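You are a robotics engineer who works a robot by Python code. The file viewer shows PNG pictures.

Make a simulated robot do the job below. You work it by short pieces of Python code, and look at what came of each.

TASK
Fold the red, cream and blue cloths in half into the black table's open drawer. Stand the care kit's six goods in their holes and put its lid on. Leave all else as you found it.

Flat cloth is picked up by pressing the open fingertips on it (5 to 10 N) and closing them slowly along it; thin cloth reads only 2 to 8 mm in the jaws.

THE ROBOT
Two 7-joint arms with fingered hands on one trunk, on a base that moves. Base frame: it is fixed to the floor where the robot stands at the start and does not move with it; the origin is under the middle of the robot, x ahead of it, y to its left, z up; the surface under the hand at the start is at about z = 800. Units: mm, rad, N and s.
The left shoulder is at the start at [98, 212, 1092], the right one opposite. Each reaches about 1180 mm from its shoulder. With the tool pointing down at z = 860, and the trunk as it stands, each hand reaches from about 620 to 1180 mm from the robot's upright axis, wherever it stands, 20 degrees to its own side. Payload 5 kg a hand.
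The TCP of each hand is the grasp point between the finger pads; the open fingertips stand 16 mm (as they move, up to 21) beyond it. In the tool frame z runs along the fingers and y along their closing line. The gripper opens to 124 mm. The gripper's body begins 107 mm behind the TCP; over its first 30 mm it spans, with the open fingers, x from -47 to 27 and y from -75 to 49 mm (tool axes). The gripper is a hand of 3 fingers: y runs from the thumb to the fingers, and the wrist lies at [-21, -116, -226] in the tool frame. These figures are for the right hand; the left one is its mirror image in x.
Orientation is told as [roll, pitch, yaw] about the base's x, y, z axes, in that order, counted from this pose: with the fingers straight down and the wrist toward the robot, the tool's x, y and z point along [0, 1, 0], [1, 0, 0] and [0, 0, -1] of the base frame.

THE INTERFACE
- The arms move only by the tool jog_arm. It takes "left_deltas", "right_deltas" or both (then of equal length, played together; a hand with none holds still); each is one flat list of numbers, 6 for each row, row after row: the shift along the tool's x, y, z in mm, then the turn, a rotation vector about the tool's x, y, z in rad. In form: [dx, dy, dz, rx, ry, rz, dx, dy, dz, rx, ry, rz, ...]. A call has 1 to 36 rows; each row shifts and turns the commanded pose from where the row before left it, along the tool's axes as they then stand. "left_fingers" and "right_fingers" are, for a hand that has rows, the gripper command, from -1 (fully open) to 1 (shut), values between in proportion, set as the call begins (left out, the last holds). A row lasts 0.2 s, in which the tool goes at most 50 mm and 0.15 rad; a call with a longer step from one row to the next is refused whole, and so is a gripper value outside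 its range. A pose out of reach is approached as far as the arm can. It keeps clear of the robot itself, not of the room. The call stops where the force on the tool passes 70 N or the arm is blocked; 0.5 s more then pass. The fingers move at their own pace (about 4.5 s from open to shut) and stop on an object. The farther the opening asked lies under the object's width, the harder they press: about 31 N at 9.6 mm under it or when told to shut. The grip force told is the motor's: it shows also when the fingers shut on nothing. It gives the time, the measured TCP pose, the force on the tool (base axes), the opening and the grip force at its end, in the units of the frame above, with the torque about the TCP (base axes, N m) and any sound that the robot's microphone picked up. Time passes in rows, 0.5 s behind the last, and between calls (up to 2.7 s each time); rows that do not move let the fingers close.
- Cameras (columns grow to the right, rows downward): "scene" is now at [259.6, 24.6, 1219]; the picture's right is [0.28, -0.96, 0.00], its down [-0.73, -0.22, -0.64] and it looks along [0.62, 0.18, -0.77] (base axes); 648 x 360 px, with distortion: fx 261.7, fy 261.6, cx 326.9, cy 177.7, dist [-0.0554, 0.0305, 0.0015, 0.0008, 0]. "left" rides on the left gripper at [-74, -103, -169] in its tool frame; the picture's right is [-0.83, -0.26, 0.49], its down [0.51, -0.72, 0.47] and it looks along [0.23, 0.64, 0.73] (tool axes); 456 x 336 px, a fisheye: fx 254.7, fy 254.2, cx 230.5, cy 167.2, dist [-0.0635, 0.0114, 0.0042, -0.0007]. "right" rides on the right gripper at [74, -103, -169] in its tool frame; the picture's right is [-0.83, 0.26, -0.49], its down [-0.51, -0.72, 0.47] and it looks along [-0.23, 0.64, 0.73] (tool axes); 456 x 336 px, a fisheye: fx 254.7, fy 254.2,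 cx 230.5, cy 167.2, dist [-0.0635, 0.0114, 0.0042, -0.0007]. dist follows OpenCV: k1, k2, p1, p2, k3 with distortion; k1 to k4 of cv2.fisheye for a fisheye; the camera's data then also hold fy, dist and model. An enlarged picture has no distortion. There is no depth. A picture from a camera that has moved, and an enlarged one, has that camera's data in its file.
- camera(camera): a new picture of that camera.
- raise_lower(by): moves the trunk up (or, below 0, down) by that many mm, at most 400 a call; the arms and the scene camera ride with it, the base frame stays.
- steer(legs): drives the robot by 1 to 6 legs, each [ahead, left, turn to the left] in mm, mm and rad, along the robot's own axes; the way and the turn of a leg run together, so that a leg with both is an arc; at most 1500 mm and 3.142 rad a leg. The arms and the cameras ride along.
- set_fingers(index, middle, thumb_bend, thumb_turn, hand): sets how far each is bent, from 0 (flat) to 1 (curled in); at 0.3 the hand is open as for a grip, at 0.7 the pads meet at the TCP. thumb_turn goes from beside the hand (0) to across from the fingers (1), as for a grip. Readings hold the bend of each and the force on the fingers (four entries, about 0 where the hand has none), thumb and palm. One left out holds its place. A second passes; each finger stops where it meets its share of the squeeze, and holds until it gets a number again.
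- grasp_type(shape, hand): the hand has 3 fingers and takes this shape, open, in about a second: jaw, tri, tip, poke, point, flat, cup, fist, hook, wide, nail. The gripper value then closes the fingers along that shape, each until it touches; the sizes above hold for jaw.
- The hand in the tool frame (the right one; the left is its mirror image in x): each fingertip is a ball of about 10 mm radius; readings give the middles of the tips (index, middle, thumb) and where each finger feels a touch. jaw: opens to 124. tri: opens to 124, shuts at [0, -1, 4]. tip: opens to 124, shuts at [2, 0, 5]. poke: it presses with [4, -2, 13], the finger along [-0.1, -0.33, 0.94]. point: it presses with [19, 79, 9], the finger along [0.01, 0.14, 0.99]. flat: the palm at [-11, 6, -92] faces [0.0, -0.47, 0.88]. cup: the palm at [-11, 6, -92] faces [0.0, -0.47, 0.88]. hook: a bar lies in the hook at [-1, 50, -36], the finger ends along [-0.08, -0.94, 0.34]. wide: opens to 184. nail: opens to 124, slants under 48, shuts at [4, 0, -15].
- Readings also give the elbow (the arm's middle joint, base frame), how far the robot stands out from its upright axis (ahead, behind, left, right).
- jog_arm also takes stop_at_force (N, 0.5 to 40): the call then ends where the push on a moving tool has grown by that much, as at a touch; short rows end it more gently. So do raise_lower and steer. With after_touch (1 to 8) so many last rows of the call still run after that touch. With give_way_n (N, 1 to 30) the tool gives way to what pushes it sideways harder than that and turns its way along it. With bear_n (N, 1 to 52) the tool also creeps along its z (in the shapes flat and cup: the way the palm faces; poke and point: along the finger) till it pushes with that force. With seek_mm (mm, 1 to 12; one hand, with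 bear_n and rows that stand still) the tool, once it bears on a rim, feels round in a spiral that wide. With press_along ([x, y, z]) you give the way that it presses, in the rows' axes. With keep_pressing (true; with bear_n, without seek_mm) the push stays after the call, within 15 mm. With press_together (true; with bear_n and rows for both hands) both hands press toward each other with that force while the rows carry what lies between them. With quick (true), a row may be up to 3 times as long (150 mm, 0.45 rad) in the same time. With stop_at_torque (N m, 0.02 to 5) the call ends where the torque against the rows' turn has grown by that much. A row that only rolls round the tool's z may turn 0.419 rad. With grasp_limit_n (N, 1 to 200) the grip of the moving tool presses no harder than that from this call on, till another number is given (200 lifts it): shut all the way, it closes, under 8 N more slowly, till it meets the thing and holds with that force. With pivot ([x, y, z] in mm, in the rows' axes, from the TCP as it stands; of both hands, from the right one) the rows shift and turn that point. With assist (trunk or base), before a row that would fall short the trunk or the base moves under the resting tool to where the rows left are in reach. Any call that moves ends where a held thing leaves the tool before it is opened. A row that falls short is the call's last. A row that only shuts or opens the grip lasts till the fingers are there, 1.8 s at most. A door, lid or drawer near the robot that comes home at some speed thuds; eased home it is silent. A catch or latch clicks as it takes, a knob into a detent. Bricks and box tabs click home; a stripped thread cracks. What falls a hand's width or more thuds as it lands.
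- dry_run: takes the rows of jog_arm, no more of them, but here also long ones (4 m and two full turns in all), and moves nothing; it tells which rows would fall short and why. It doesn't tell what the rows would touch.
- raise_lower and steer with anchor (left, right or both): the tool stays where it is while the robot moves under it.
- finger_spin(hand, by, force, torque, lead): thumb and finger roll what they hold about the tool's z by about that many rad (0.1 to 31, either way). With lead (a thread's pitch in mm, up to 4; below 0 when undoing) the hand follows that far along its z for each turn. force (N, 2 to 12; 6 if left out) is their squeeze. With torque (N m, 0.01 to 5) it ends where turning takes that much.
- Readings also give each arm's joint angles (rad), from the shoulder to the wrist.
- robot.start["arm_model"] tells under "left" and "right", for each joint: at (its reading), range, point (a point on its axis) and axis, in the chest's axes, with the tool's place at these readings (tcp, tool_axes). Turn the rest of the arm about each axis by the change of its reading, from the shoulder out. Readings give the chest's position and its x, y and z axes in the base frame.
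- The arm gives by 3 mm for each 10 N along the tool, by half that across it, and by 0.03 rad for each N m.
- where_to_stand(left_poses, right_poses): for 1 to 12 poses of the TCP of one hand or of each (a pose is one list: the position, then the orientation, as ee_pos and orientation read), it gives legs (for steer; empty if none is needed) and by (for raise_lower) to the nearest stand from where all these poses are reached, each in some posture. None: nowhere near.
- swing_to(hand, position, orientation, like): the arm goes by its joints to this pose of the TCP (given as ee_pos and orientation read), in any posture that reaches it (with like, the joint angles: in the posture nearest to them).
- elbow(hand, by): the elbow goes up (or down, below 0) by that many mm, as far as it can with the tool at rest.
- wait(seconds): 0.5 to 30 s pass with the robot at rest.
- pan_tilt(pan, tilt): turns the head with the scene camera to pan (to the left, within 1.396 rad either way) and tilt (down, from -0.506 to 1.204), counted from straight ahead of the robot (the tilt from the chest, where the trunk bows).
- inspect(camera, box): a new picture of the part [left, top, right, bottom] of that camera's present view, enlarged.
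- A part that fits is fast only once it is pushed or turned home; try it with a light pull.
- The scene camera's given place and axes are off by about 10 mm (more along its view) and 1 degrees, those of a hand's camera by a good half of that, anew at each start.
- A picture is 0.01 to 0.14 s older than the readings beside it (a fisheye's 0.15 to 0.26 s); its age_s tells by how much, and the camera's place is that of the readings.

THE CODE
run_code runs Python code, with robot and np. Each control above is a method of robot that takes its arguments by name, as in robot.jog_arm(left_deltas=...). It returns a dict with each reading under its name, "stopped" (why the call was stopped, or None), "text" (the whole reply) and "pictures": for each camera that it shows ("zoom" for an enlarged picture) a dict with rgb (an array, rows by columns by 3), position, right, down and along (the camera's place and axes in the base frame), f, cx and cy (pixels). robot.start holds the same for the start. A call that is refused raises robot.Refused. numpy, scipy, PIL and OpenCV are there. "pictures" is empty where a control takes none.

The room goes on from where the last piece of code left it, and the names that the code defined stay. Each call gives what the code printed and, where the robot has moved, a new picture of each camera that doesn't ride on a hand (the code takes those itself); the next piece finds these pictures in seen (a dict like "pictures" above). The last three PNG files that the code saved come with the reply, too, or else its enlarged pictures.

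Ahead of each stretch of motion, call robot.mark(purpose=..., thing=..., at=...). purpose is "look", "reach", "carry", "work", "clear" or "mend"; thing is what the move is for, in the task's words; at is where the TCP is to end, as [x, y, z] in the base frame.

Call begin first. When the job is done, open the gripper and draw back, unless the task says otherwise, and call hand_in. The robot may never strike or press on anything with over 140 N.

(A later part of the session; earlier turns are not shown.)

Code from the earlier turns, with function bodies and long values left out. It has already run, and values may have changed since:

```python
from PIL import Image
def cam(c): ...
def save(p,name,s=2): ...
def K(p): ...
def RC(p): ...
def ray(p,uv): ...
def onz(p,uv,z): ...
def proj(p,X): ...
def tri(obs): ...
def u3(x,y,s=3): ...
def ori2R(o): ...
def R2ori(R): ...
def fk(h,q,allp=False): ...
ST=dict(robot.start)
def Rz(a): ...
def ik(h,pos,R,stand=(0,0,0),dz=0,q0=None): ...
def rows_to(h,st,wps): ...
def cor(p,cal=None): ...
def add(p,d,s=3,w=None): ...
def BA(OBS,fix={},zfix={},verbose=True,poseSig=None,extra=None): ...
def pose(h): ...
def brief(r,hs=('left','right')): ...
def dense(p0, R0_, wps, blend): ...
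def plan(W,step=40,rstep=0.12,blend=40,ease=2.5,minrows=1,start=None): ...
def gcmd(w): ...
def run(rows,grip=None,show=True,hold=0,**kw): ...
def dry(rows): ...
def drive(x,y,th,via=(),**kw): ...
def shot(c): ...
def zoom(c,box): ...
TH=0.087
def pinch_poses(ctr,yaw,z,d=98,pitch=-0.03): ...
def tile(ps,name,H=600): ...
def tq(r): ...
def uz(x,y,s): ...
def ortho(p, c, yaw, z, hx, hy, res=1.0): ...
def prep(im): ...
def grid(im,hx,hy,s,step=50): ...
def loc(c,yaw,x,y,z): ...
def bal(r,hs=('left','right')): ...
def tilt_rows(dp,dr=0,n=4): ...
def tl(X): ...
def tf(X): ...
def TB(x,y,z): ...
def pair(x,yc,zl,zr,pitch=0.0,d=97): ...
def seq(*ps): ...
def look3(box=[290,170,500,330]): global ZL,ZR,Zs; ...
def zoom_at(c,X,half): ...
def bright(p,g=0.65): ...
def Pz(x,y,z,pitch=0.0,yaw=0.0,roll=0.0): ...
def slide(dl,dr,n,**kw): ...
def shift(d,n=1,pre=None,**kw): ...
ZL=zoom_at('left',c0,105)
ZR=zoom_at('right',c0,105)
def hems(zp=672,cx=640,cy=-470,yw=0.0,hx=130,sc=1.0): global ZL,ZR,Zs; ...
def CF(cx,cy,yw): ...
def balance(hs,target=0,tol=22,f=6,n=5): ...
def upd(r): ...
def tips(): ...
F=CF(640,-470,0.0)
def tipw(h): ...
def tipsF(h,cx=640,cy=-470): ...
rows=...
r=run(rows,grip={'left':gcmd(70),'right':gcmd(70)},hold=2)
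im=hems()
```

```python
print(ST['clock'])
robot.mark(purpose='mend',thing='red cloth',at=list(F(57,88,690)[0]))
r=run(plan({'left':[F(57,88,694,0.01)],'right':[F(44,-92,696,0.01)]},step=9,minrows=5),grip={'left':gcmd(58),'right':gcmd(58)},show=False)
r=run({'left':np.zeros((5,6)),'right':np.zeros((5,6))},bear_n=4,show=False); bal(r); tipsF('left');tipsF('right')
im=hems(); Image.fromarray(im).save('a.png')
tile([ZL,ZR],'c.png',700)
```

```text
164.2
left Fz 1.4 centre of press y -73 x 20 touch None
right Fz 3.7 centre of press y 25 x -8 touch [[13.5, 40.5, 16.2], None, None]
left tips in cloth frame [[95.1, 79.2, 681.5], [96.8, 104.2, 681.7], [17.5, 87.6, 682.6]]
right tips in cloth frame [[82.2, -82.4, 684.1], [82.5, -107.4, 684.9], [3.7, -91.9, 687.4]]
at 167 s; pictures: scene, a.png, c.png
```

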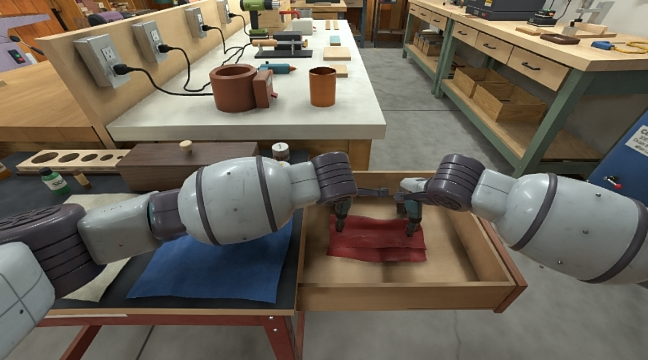

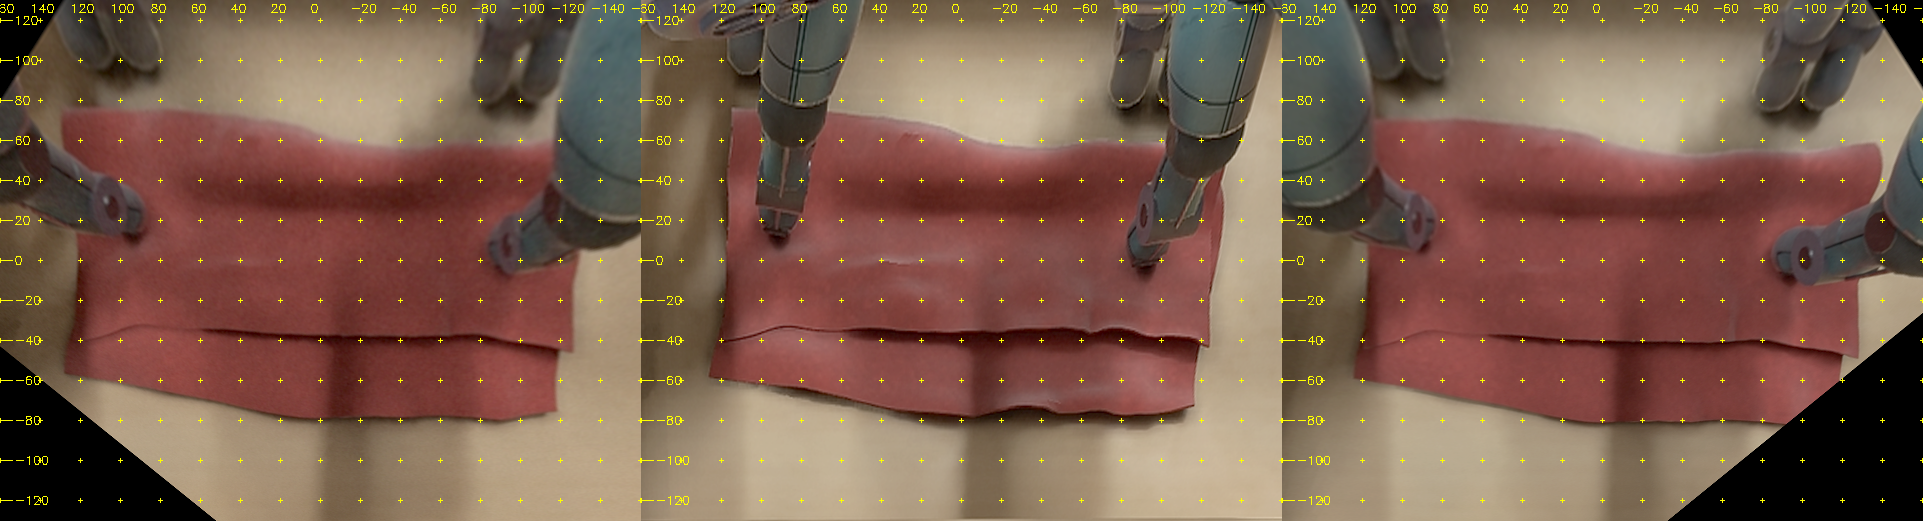

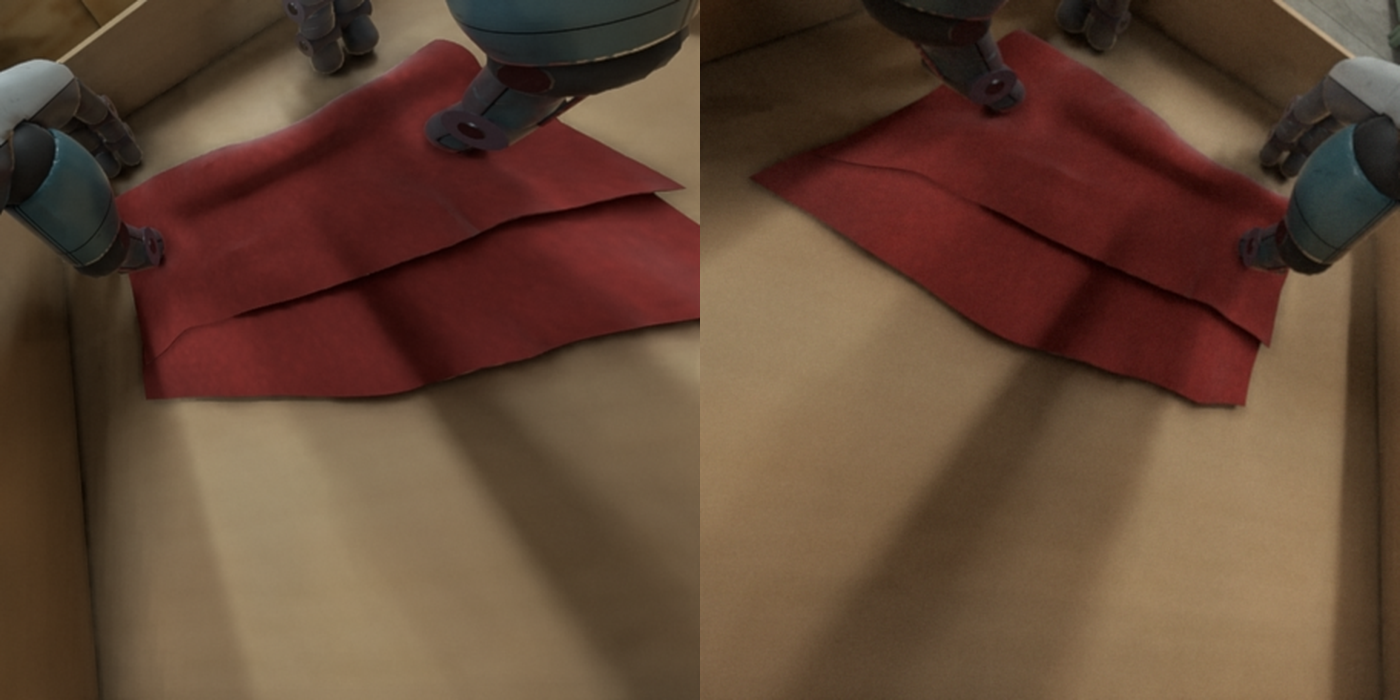

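```python
r=run({'left':np.zeros((3,6)),'right':np.zeros((3,6))},bear_n=4,show=False); bal(r)
r=run({'left':np.zeros((13,6)),'right':np.zeros((13,6))},grip={'left':1,'right':1},bear_n=4); bal(r); tipsF('left');tipsF('right')
im=hems(); Image.fromarray(im).save('a.png')
tile([ZL,ZR],'c.png',700)
```

```text
left Fz 3.1 centre of press y -56 x 24 touch None
right Fz 4.6 centre of press y 48 x -4 touch [[13.2, 41.7, 16.1], [-13.3, 37.3, 16.2], None]
t 173.9 stopped None base [-36.5, -361.6, 0.095]
  left [728.2, -320.2, 687.9] [-0.009, 0.002, 0.091] F [-0.3, 0.0, 4.2] w 0.0 g 31.2 ff [0.1, 0.1, 0.1, 0.1, 0.0, 0.0] tips [[-7.8, 6.6, 5.5], [12.1, 3.4, 5.1], [-2.2, -12.7, 5.2]]
  right [729.9, -500.2, 690.3] [0.005, 0.014, 0.087] F [0.3, 0.0, 3.3] w 0.0 g 30.4 ff [0.1, 0.2, 0.0, 0.1, 0.0, 0.0] tips [[10.0, 4.8, 5.4], [-13.9, 5.9, 6.0], [0.1, -12.2, 3.3]]
  > left joints allow a turn about the tool's z of: [4.014, -1.745]
  > right joints allow a turn about the tool's z of: [0.698, -3.84]
left Fz 4.2 centre of press y -23 x -5 touch None
right Fz 3.3 centre of press y -2 x -6 touch None
left tips in cloth frame [[64.2, 79.9, 682.5], [61.0, 99.8, 682.7], [44.9, 85.4, 682.7]]
right tips in cloth frame [[48.4, -81.7, 684.9], [49.5, -105.6, 684.1], [31.4, -91.6, 687.2]]
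at 174 s; pictures: scene, a.png, c.png
```

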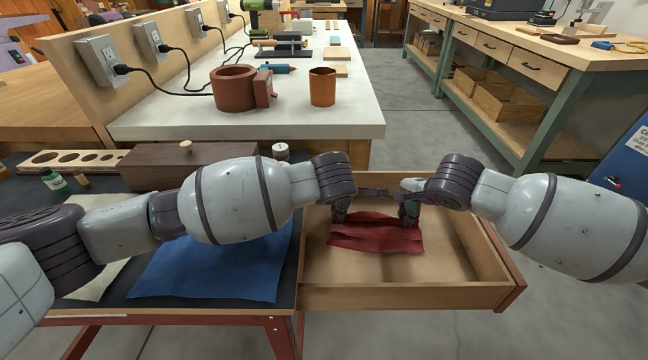

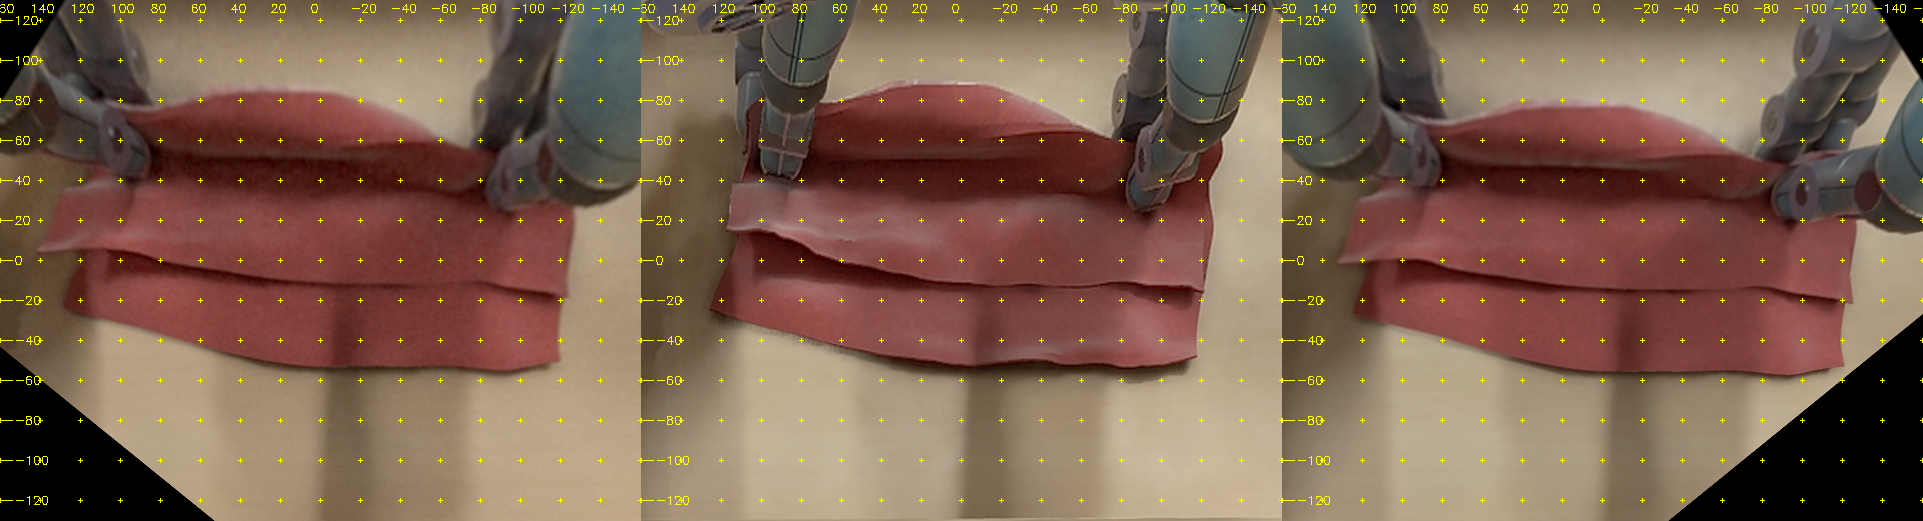

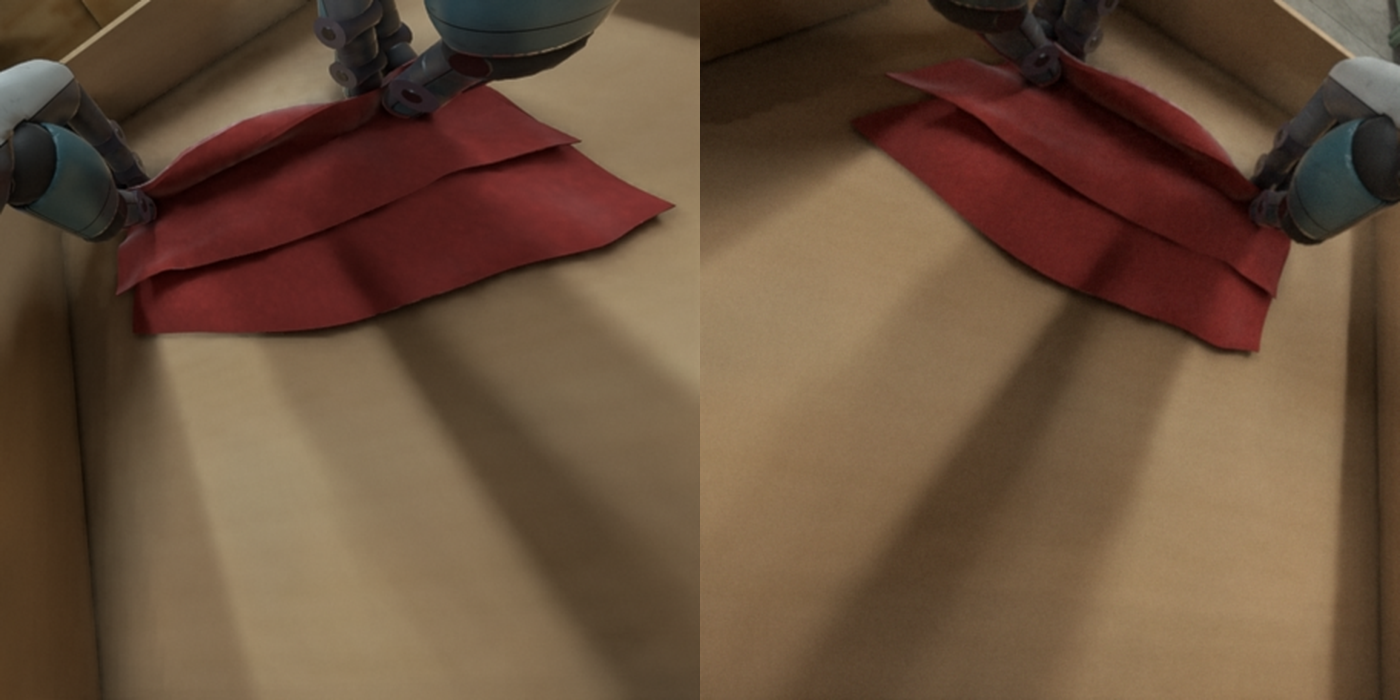

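```python
robot.mark(purpose='mend',thing='red cloth',at=list(F(95,88,812)[0]))
r=run(plan({'left':[F(60,88,730,0),F(95,90,812,0)],'right':[F(50,-92,733,0),F(95,-94,815,0)]},step=14,blend=30),hold=2)
c0=F(90,0,760)[0]
ZL=zoom_at('left',c0,125);ZR=zoom_at('right',c0,125);Zs=zoom('scene',[295,150,475,270])
tile([ZL,ZR],'c.png',700); tile([Zs],'a.png',700)
```

```text
t 177.0 stopped None base [-36.5, -361.6, 0.095]
  left [765.7, -315.2, 809.3] [0.002, 0.002, 0.091] F [0.1, -0.9, 0.0] w 0.0 g 31.4 ff [0.0, 0.0, 0.1, 0.0, 0.0, 0.0] tips [[-7.8, 6.6, 5.5], [12.0, 2.7, 6.4], [-2.2, -12.7, 5.2]]
  right [781.1, -497.7, 813.3] [-0.005, -0.002, 0.085] F [-0.2, 1.2, -0.2] w 0.0 g 31.0 ff [0.0, 0.0, 0.0, 0.1, 0.0, 0.0] tips [[10.0, 4.8, 5.4], [-13.9, 5.9, 6.0], [0.1, -12.2, 3.3]]
  > left joints allow a turn about the tool's z of: [3.84, -0.873]
  > right joints allow a turn about the tool's z of: [0.698, -3.665]
at 177 s; pictures: scene, c.png, a.png
```

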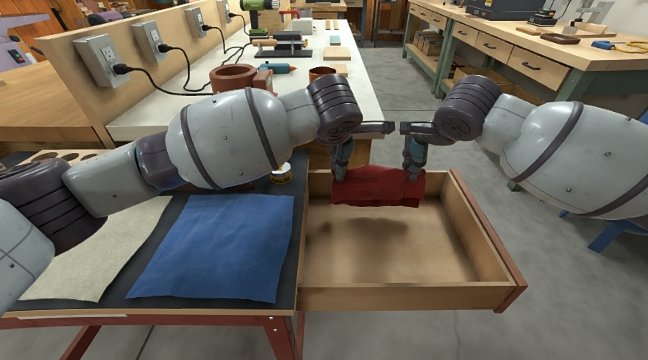

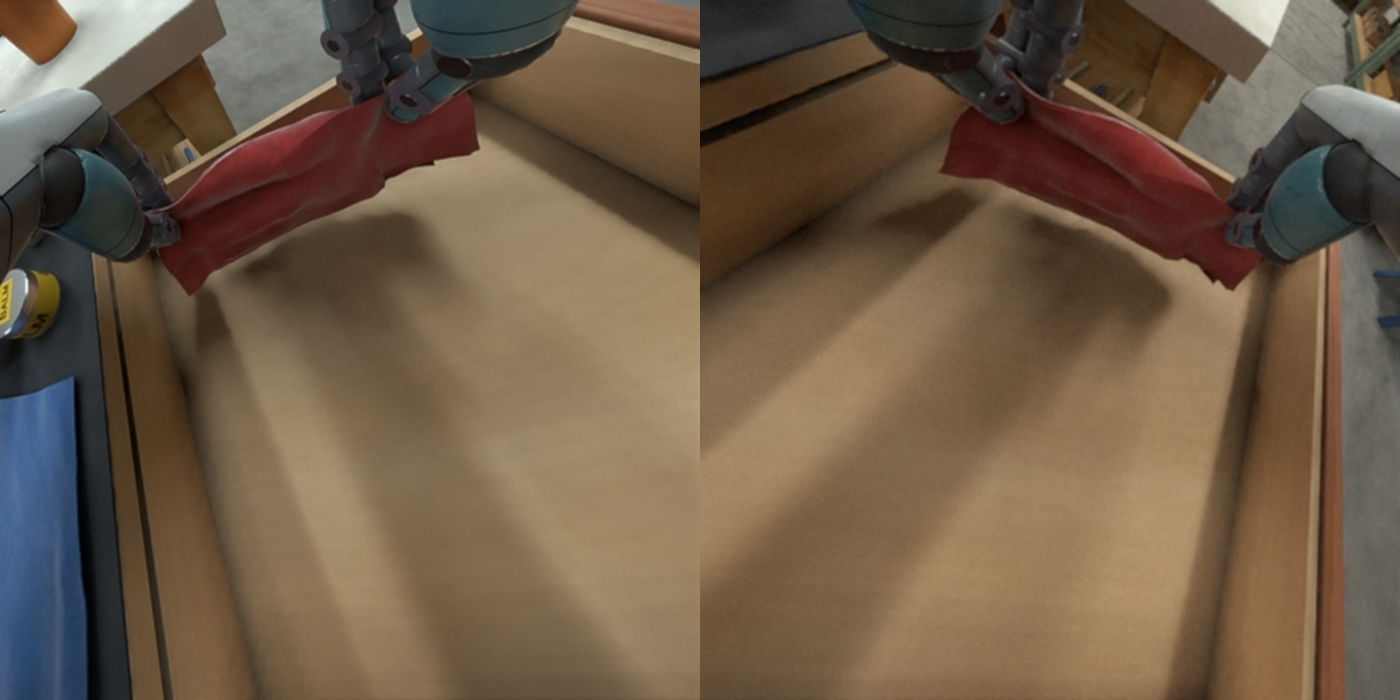

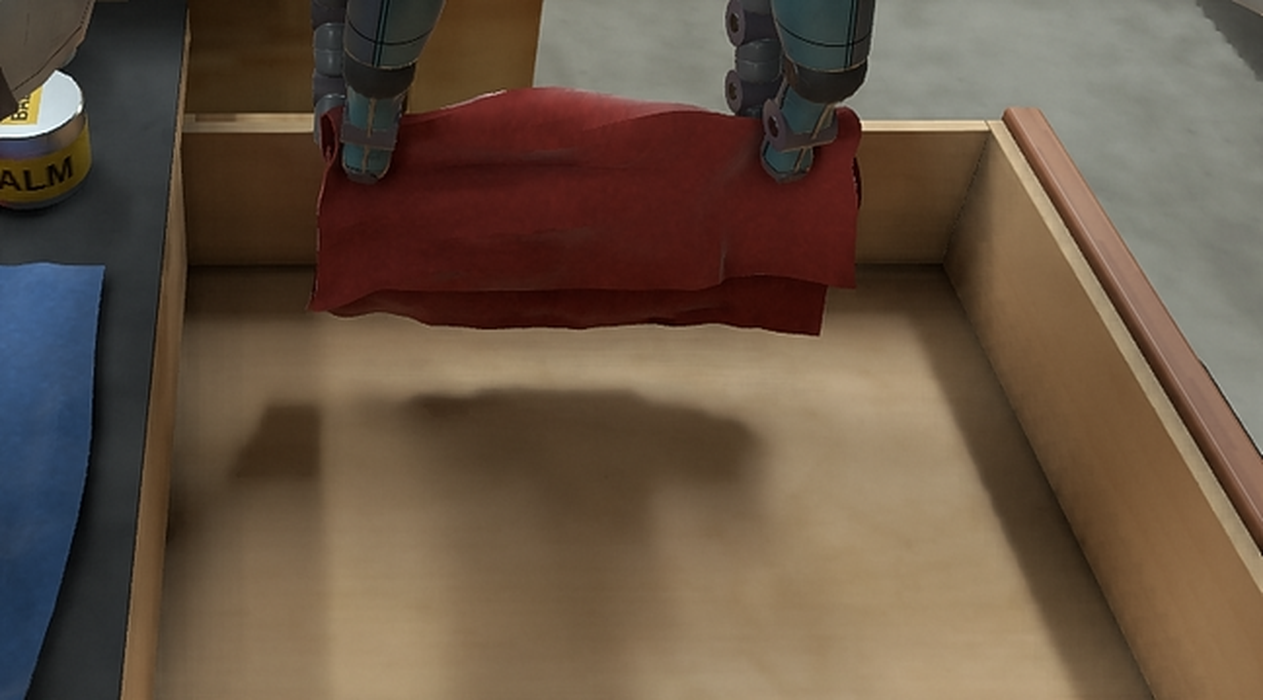

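```python
robot.mark(purpose='mend',thing='red cloth',at=list(F(8,88,700)[0]))
W={'left':[F(103,89,783,-0.03),F(70,89,750,-0.10),F(8,89,698,-0.22)],'right':[F(103,-93,786,-0.03),F(70,-93,753,-0.10),F(8,-93,701,-0.22)]}
rows=plan(W,step=11,blend=20); print(dry(rows))
r=run(rows,hold=2); tipsF('left');tipsF('right')
def hems2(cx=680,cy=-470,zp=672,hx=130,box=(285,160,475,266)):
    global ZL,ZR,Zs
    c0=TB(cx,cy,675)
    ZL=zoom_at('left',c0,125);ZR=zoom_at('right',c0,125);Zs=zoom('scene',box)
    return np.hstack([grid(bright({'rgb':ortho(p,c0[:2],TH,zp,hx,160,res=0.5)}),hx,160,1.0,step=20) for p in (ZR,Zs,ZL)])
im=hems2(640,hx=150); Image.fromarray(im).save('a.png')
tile([ZL,ZR],'c.png',700)
```

```text
17 rows: every row is in reach
None
t 181.3 stopped None base [-36.5, -361.6, 0.095]
  left [678.2, -323.2, 698.7] [0.0, -0.216, 0.085] F [-0.1, -1.0, 1.6] w 0.0 g 31.0 ff [0.0, 0.0, 0.0, 0.1, 0.0, 0.1] tips [[-7.8, 6.6, 5.5], [12.0, 2.7, 6.4], [-2.2, -12.7, 5.2]]
  right [693.9, -504.5, 701.0] [0.004, -0.216, 0.086] F [0.2, 1.9, 0.8] w 0.0 g 31.3 ff [0.2, 0.0, 0.1, 0.1, 0.0, 0.1] tips [[10.0, 4.8, 5.4], [-13.9, 5.9, 6.0], [0.1, -12.2, 3.3]]
  > left joints allow a turn about the tool's z of: [4.538, -0.698]
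  > right joints allow a turn about the tool's z of: [0.698, -4.189]
left tips in cloth frame [[15.2, 81.3, 694.7], [11.6, 101.1, 693.0], [-3.7, 86.9, 690.9]]
right tips in cloth frame [[13.3, -82.9, 696.8], [14.5, -106.8, 696.3], [-3.8, -92.8, 695.2]]
at 181 s; pictures: scene, a.png, c.png
```

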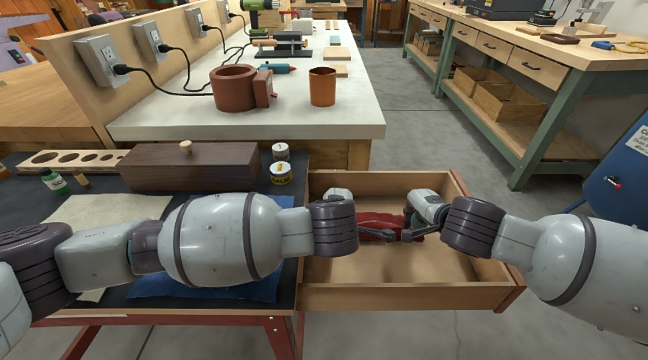

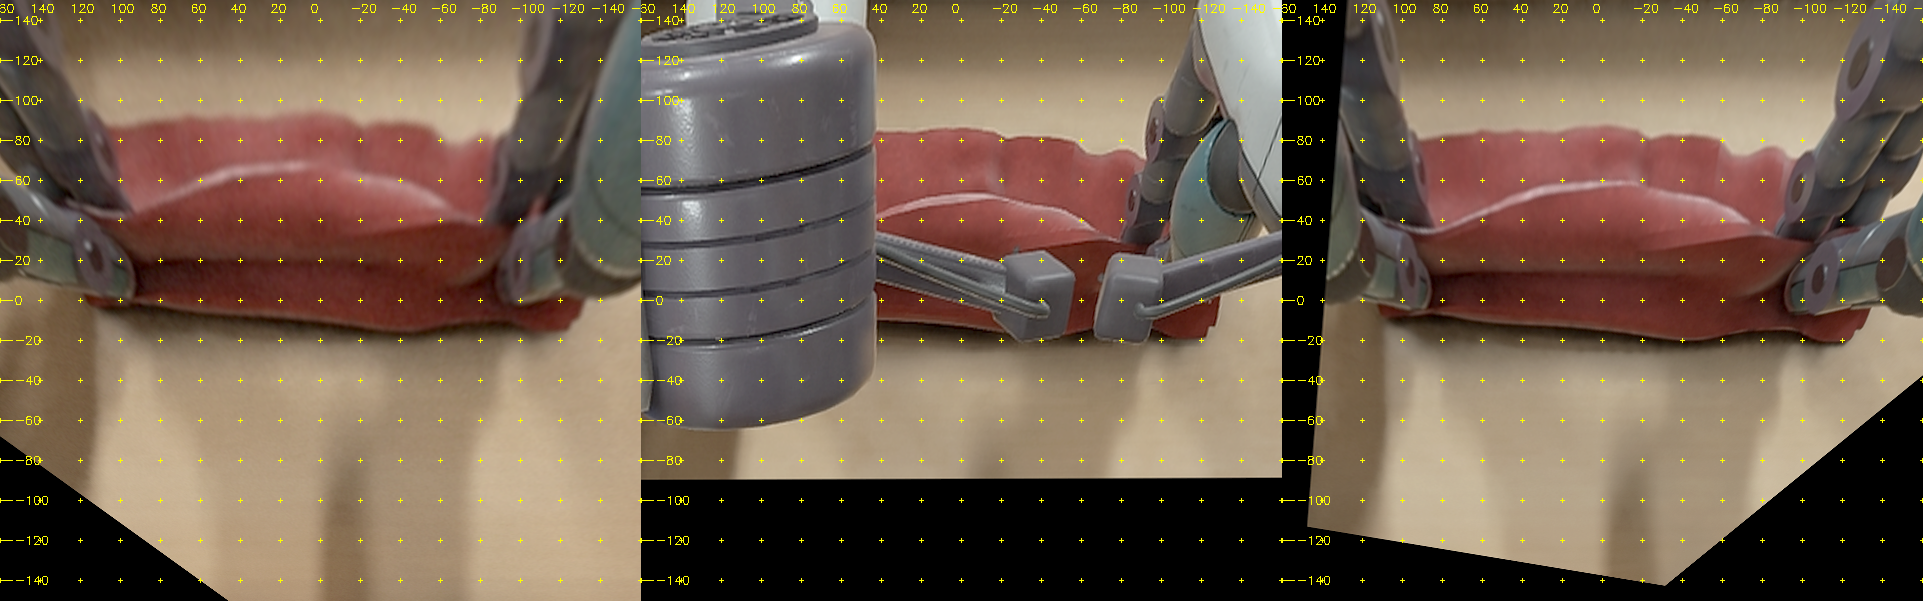

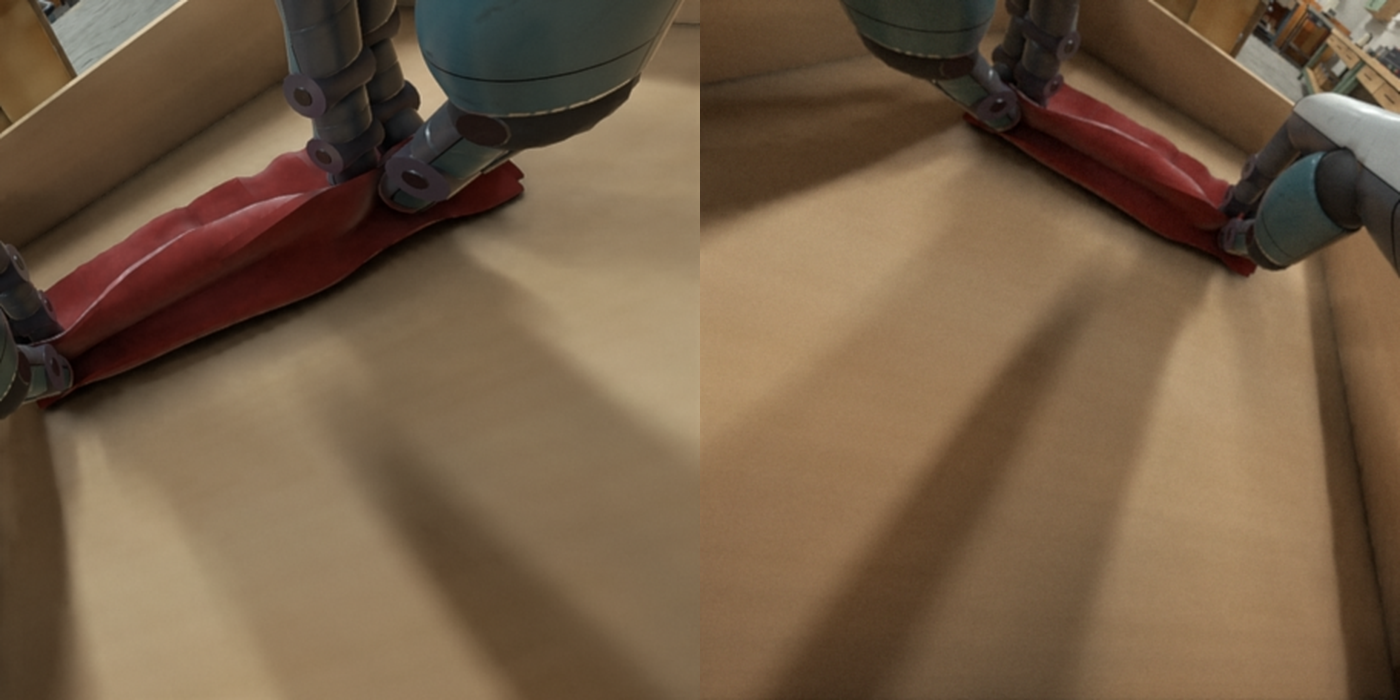

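```python
W={'left':[F(-34,89,699,-0.22)],'right':[F(-34,-92,702,-0.22)]}
rows=plan(W,step=10); print(dry(rows))
r=run(rows,hold=1); tipsF('left');tipsF('right')
im=hems2(640,hx=150); Image.fromarray(im).save('a.png')
tile([ZL,ZR],'c.png',700)
```

```text
7 rows: every row is in reach
None
t 183.1 stopped None base [-36.5, -361.6, 0.095]
  left [636.8, -326.4, 698.6] [0.002, -0.223, 0.084] F [0.0, -0.9, 0.6] w 0.0 g 30.8 ff [0.0, 0.1, 0.1, 0.1, 0.0, 0.1] tips [[-7.8, 6.6, 5.5], [12.0, 2.7, 6.4], [-2.2, -12.7, 5.2]]
  right [652.8, -507.6, 701.7] [-0.005, -0.218, 0.087] F [0.1, 1.1, 0.4] w 0.0 g 31.1 ff [0.0, 0.1, 0.0, 0.0, 0.0, 0.0] tips [[10.0, 4.8, 5.4], [-13.9, 5.9, 6.0], [0.1, -12.2, 3.3]]
  > left joints allow a turn about the tool's z of: [4.712, -0.524]
  > right joints allow a turn about the tool's z of: [0.698, -4.363]
left tips in cloth frame [[-26.3, 81.7, 694.7], [-29.9, 101.5, 693.0], [-45.2, 87.3, 690.7]]
right tips in cloth frame [[-27.9, -82.4, 697.4], [-26.7, -106.3, 697.2], [-45.0, -92.3, 695.8]]
at 183 s; pictures: scene, a.png, c.png
```

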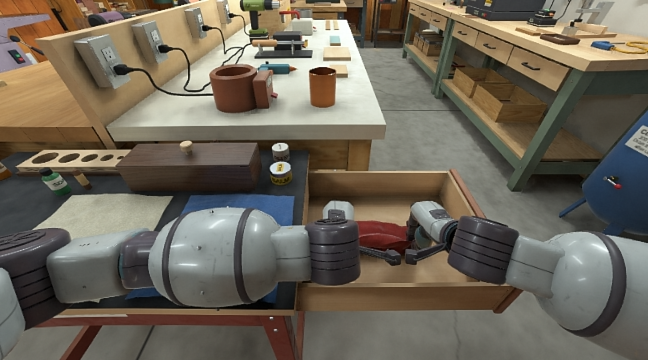

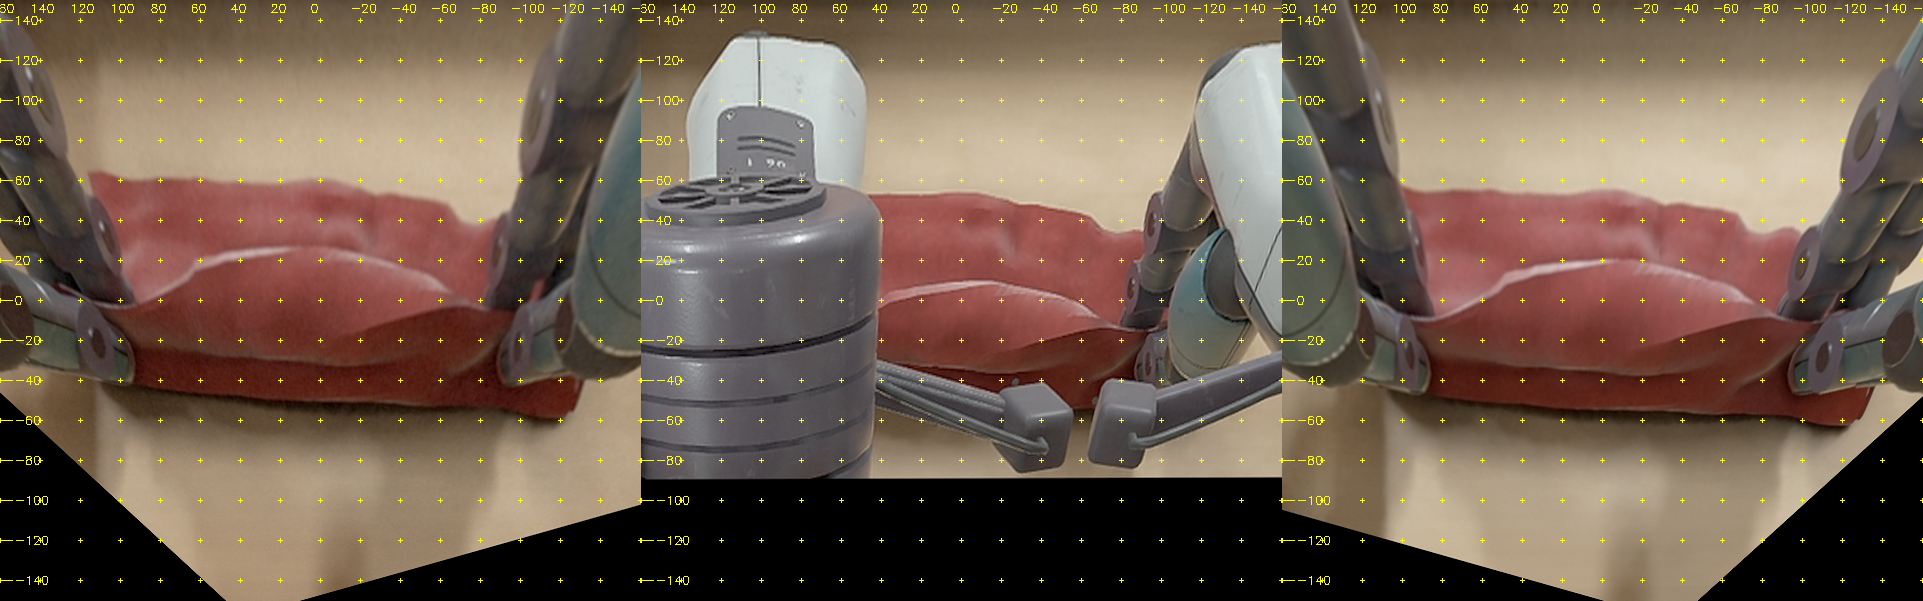

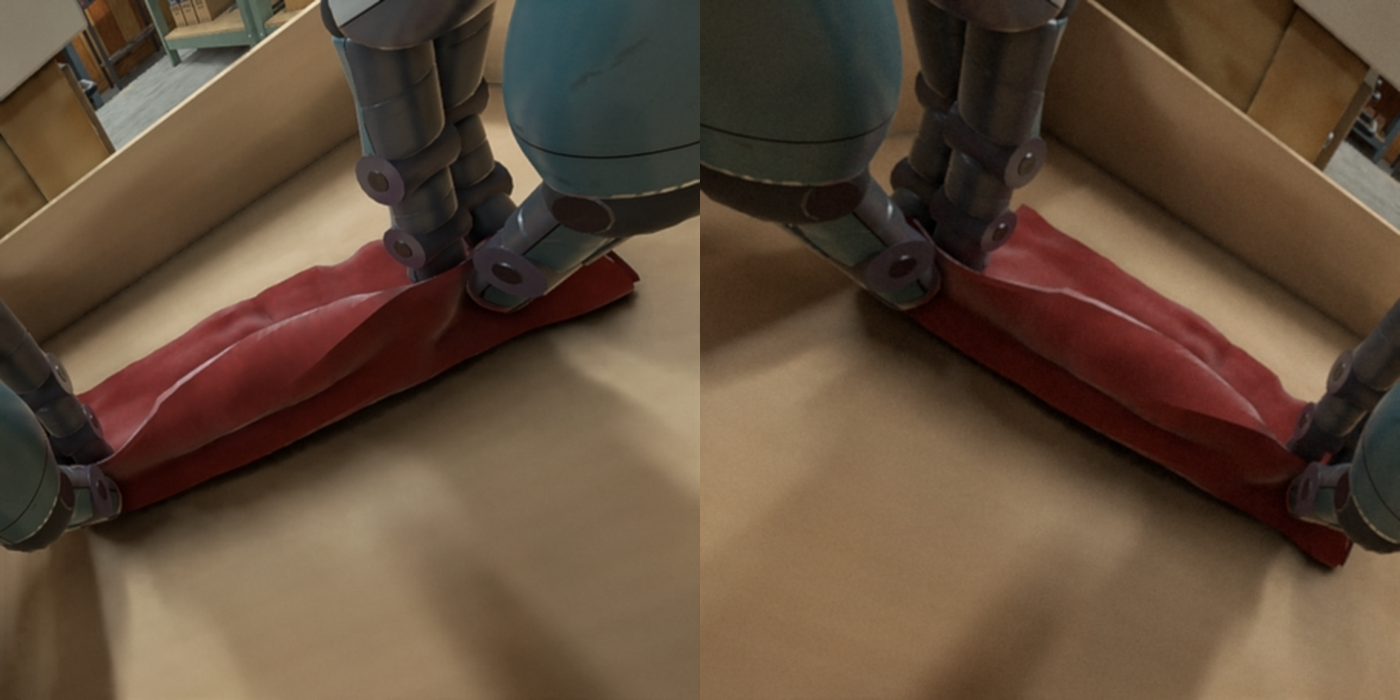

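```python
robot.mark(purpose='mend',thing='red cloth',at=list(F(-40,89,745)[0]))
W={'left':[F(-40,89,745,0.10)],'right':[F(-40,-92,748,0.10)]}
rows=plan(W,step=10,rstep=0.07); print(dry(rows))
r=run(rows,hold=1); tipsF('left');tipsF('right')
im=hems2(640,hx=150,box=(290,175,470,290)); Image.fromarray(im).save('a.png')
tile([ZL,ZR],'c.png',700); tile([Zs],'b.png',700)
```

```text
8 rows: every row is in reach
None
t 185.2 stopped None base [-36.5, -361.6, 0.095]
  left [631.0, -327.2, 744.9] [0.0, 0.096, 0.086] F [0.4, -0.2, 0.0] w 0.0 g 31.1 ff [0.1, 0.0, 0.0, 0.0, 0.0, 0.1] tips [[-7.8, 6.6, 5.5], [12.0, 2.7, 6.4], [-2.2, -12.7, 5.2]]
  right [646.4, -508.0, 748.1] [0.0, 0.098, 0.085] F [-0.3, 0.2, -0.2] w 0.0 g 31.4 ff [0.0, 0.1, 0.1, 0.1, 0.0, 0.0] tips [[10.0, 4.8, 5.4], [-13.9, 5.9, 6.0], [0.1, -12.2, 3.3]]
  > left joints allow a turn about the tool's z of: [4.189, -1.571]
  > right joints allow a turn about the tool's z of: [0.698, -4.014]
left tips in cloth frame [[-33.8, 81.4, 738.8], [-37.7, 101.2, 738.3], [-53.0, 87.0, 740.9]]
right tips in cloth frame [[-35.9, -82.3, 742.3], [-34.9, -106.2, 741.6], [-52.6, -92.1, 746.0]]
at 185 s; pictures: scene, a.png, c.png, b.png
```

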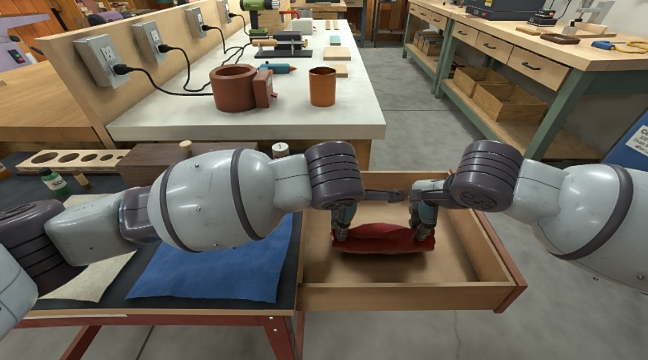

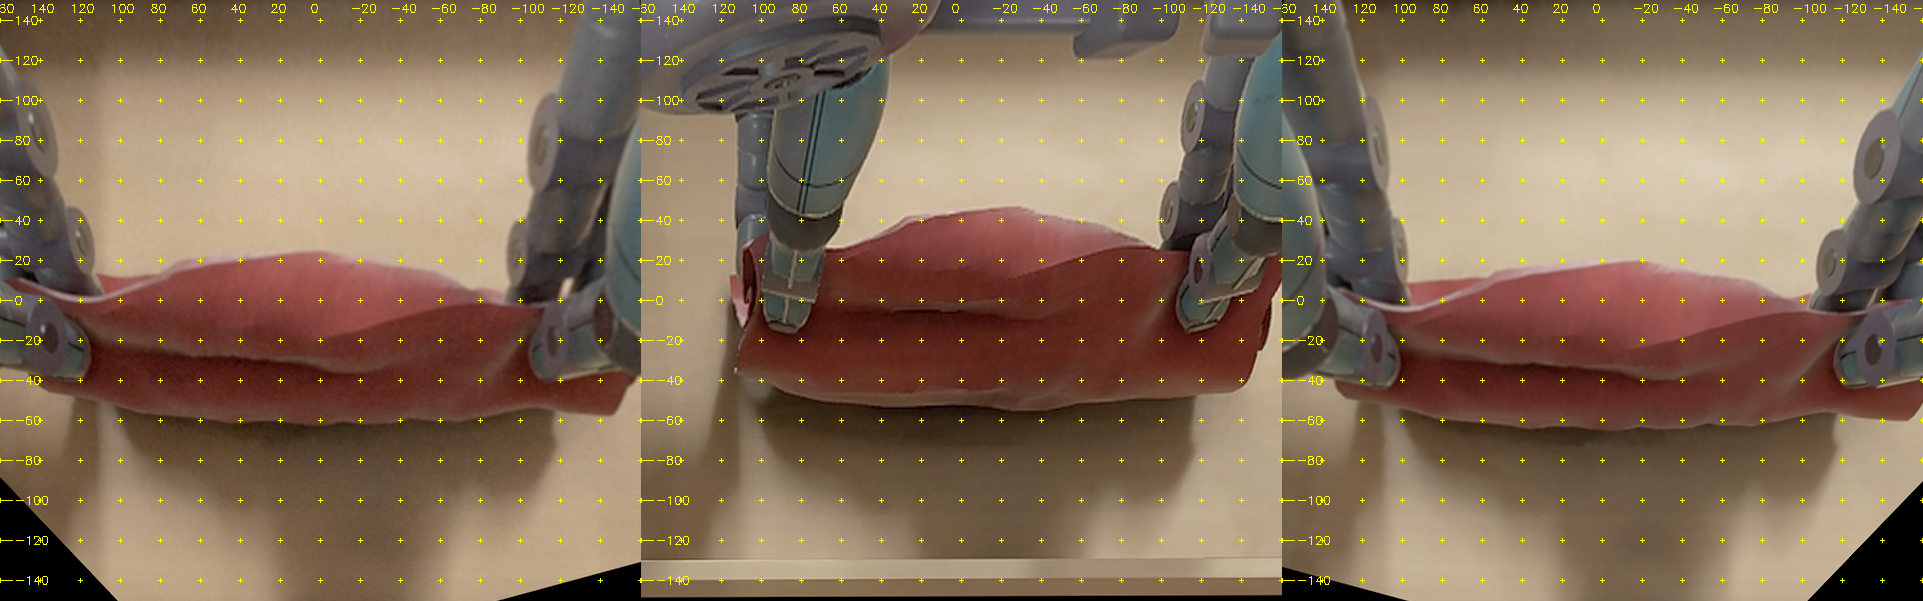

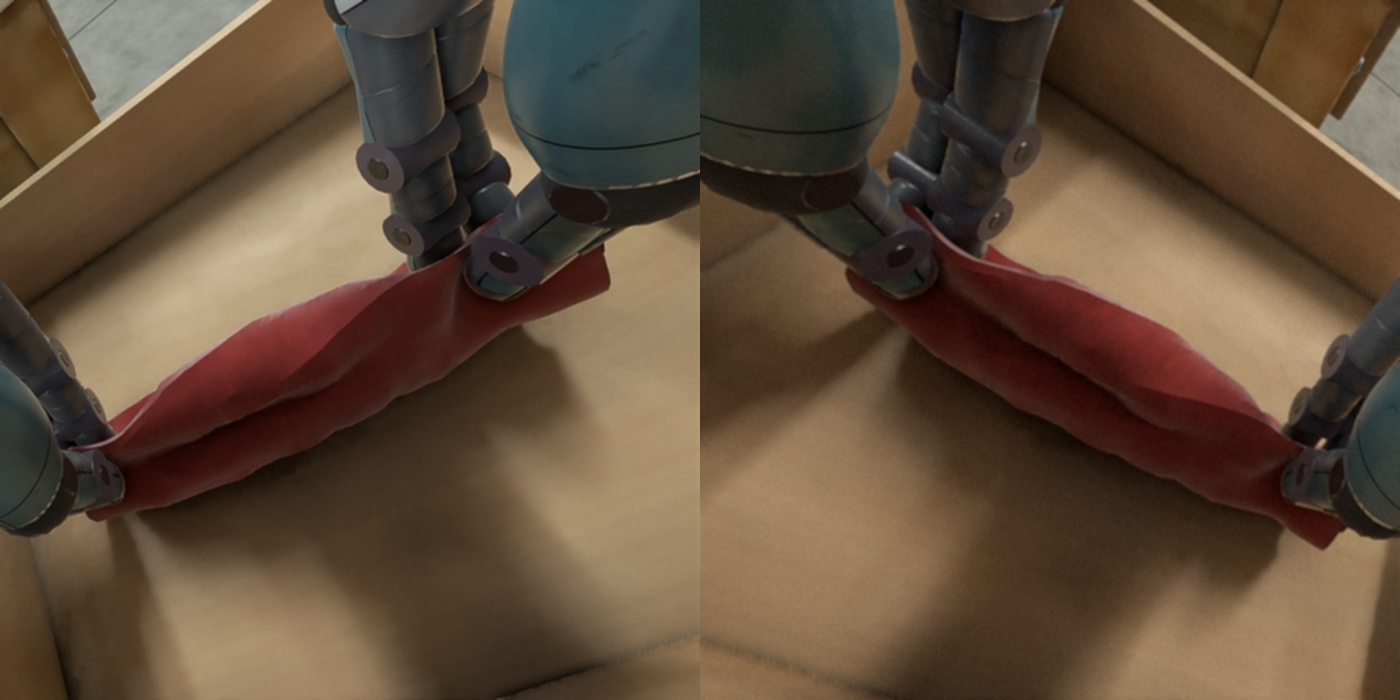

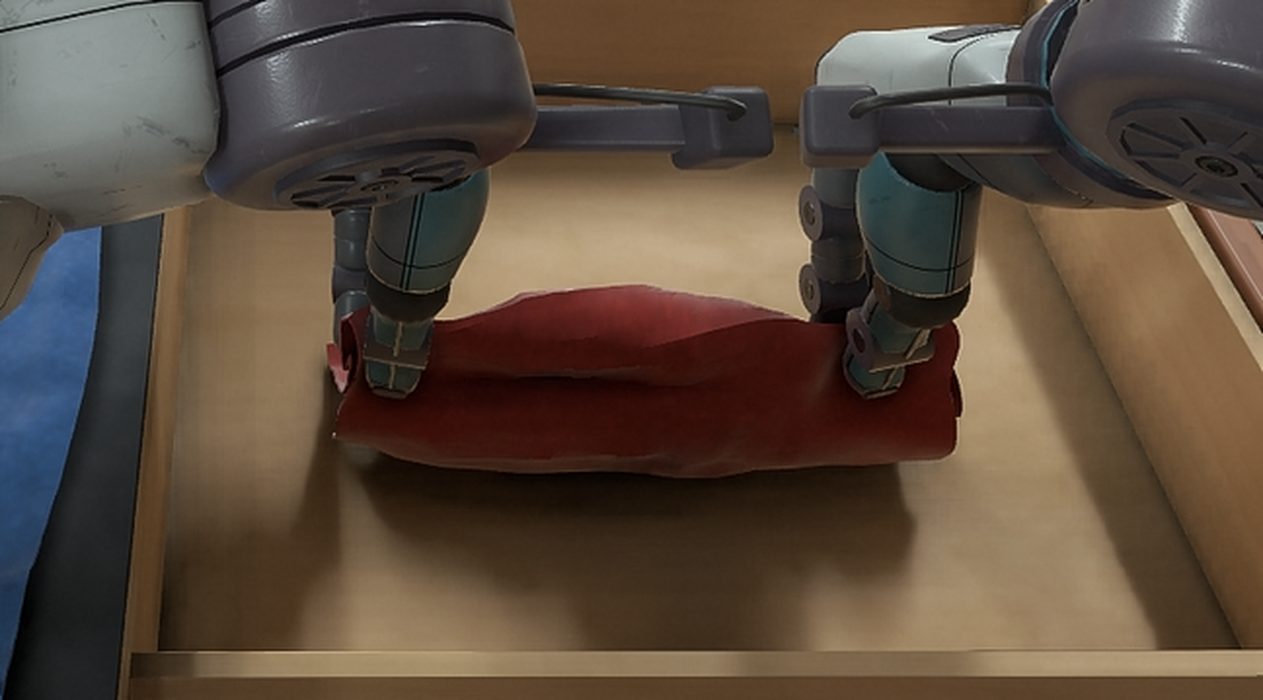

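```python
a=zoom_at('scene',F(-45,108,712)[0],16); b=zoom_at('scene',F(-45,-118,712)[0],16)
c=zoom_at('left',F(-45,-112,712)[0],38); d=zoom_at('right',F(-45,108,712)[0],38)
tile([bright(a),bright(b)],'a.png',520); tile([bright(d),bright(c)],'b.png',800)
for p in (a,c,d): print(np.round(tf(cor(p)['position'])-[640,-470,672],1))
```

```text
[-427.4  120.5  548.4]
[-125.1   17.2  255.3]
[-125.4  -15.4  253.5]
at 185 s; pictures: a.png, b.png
```

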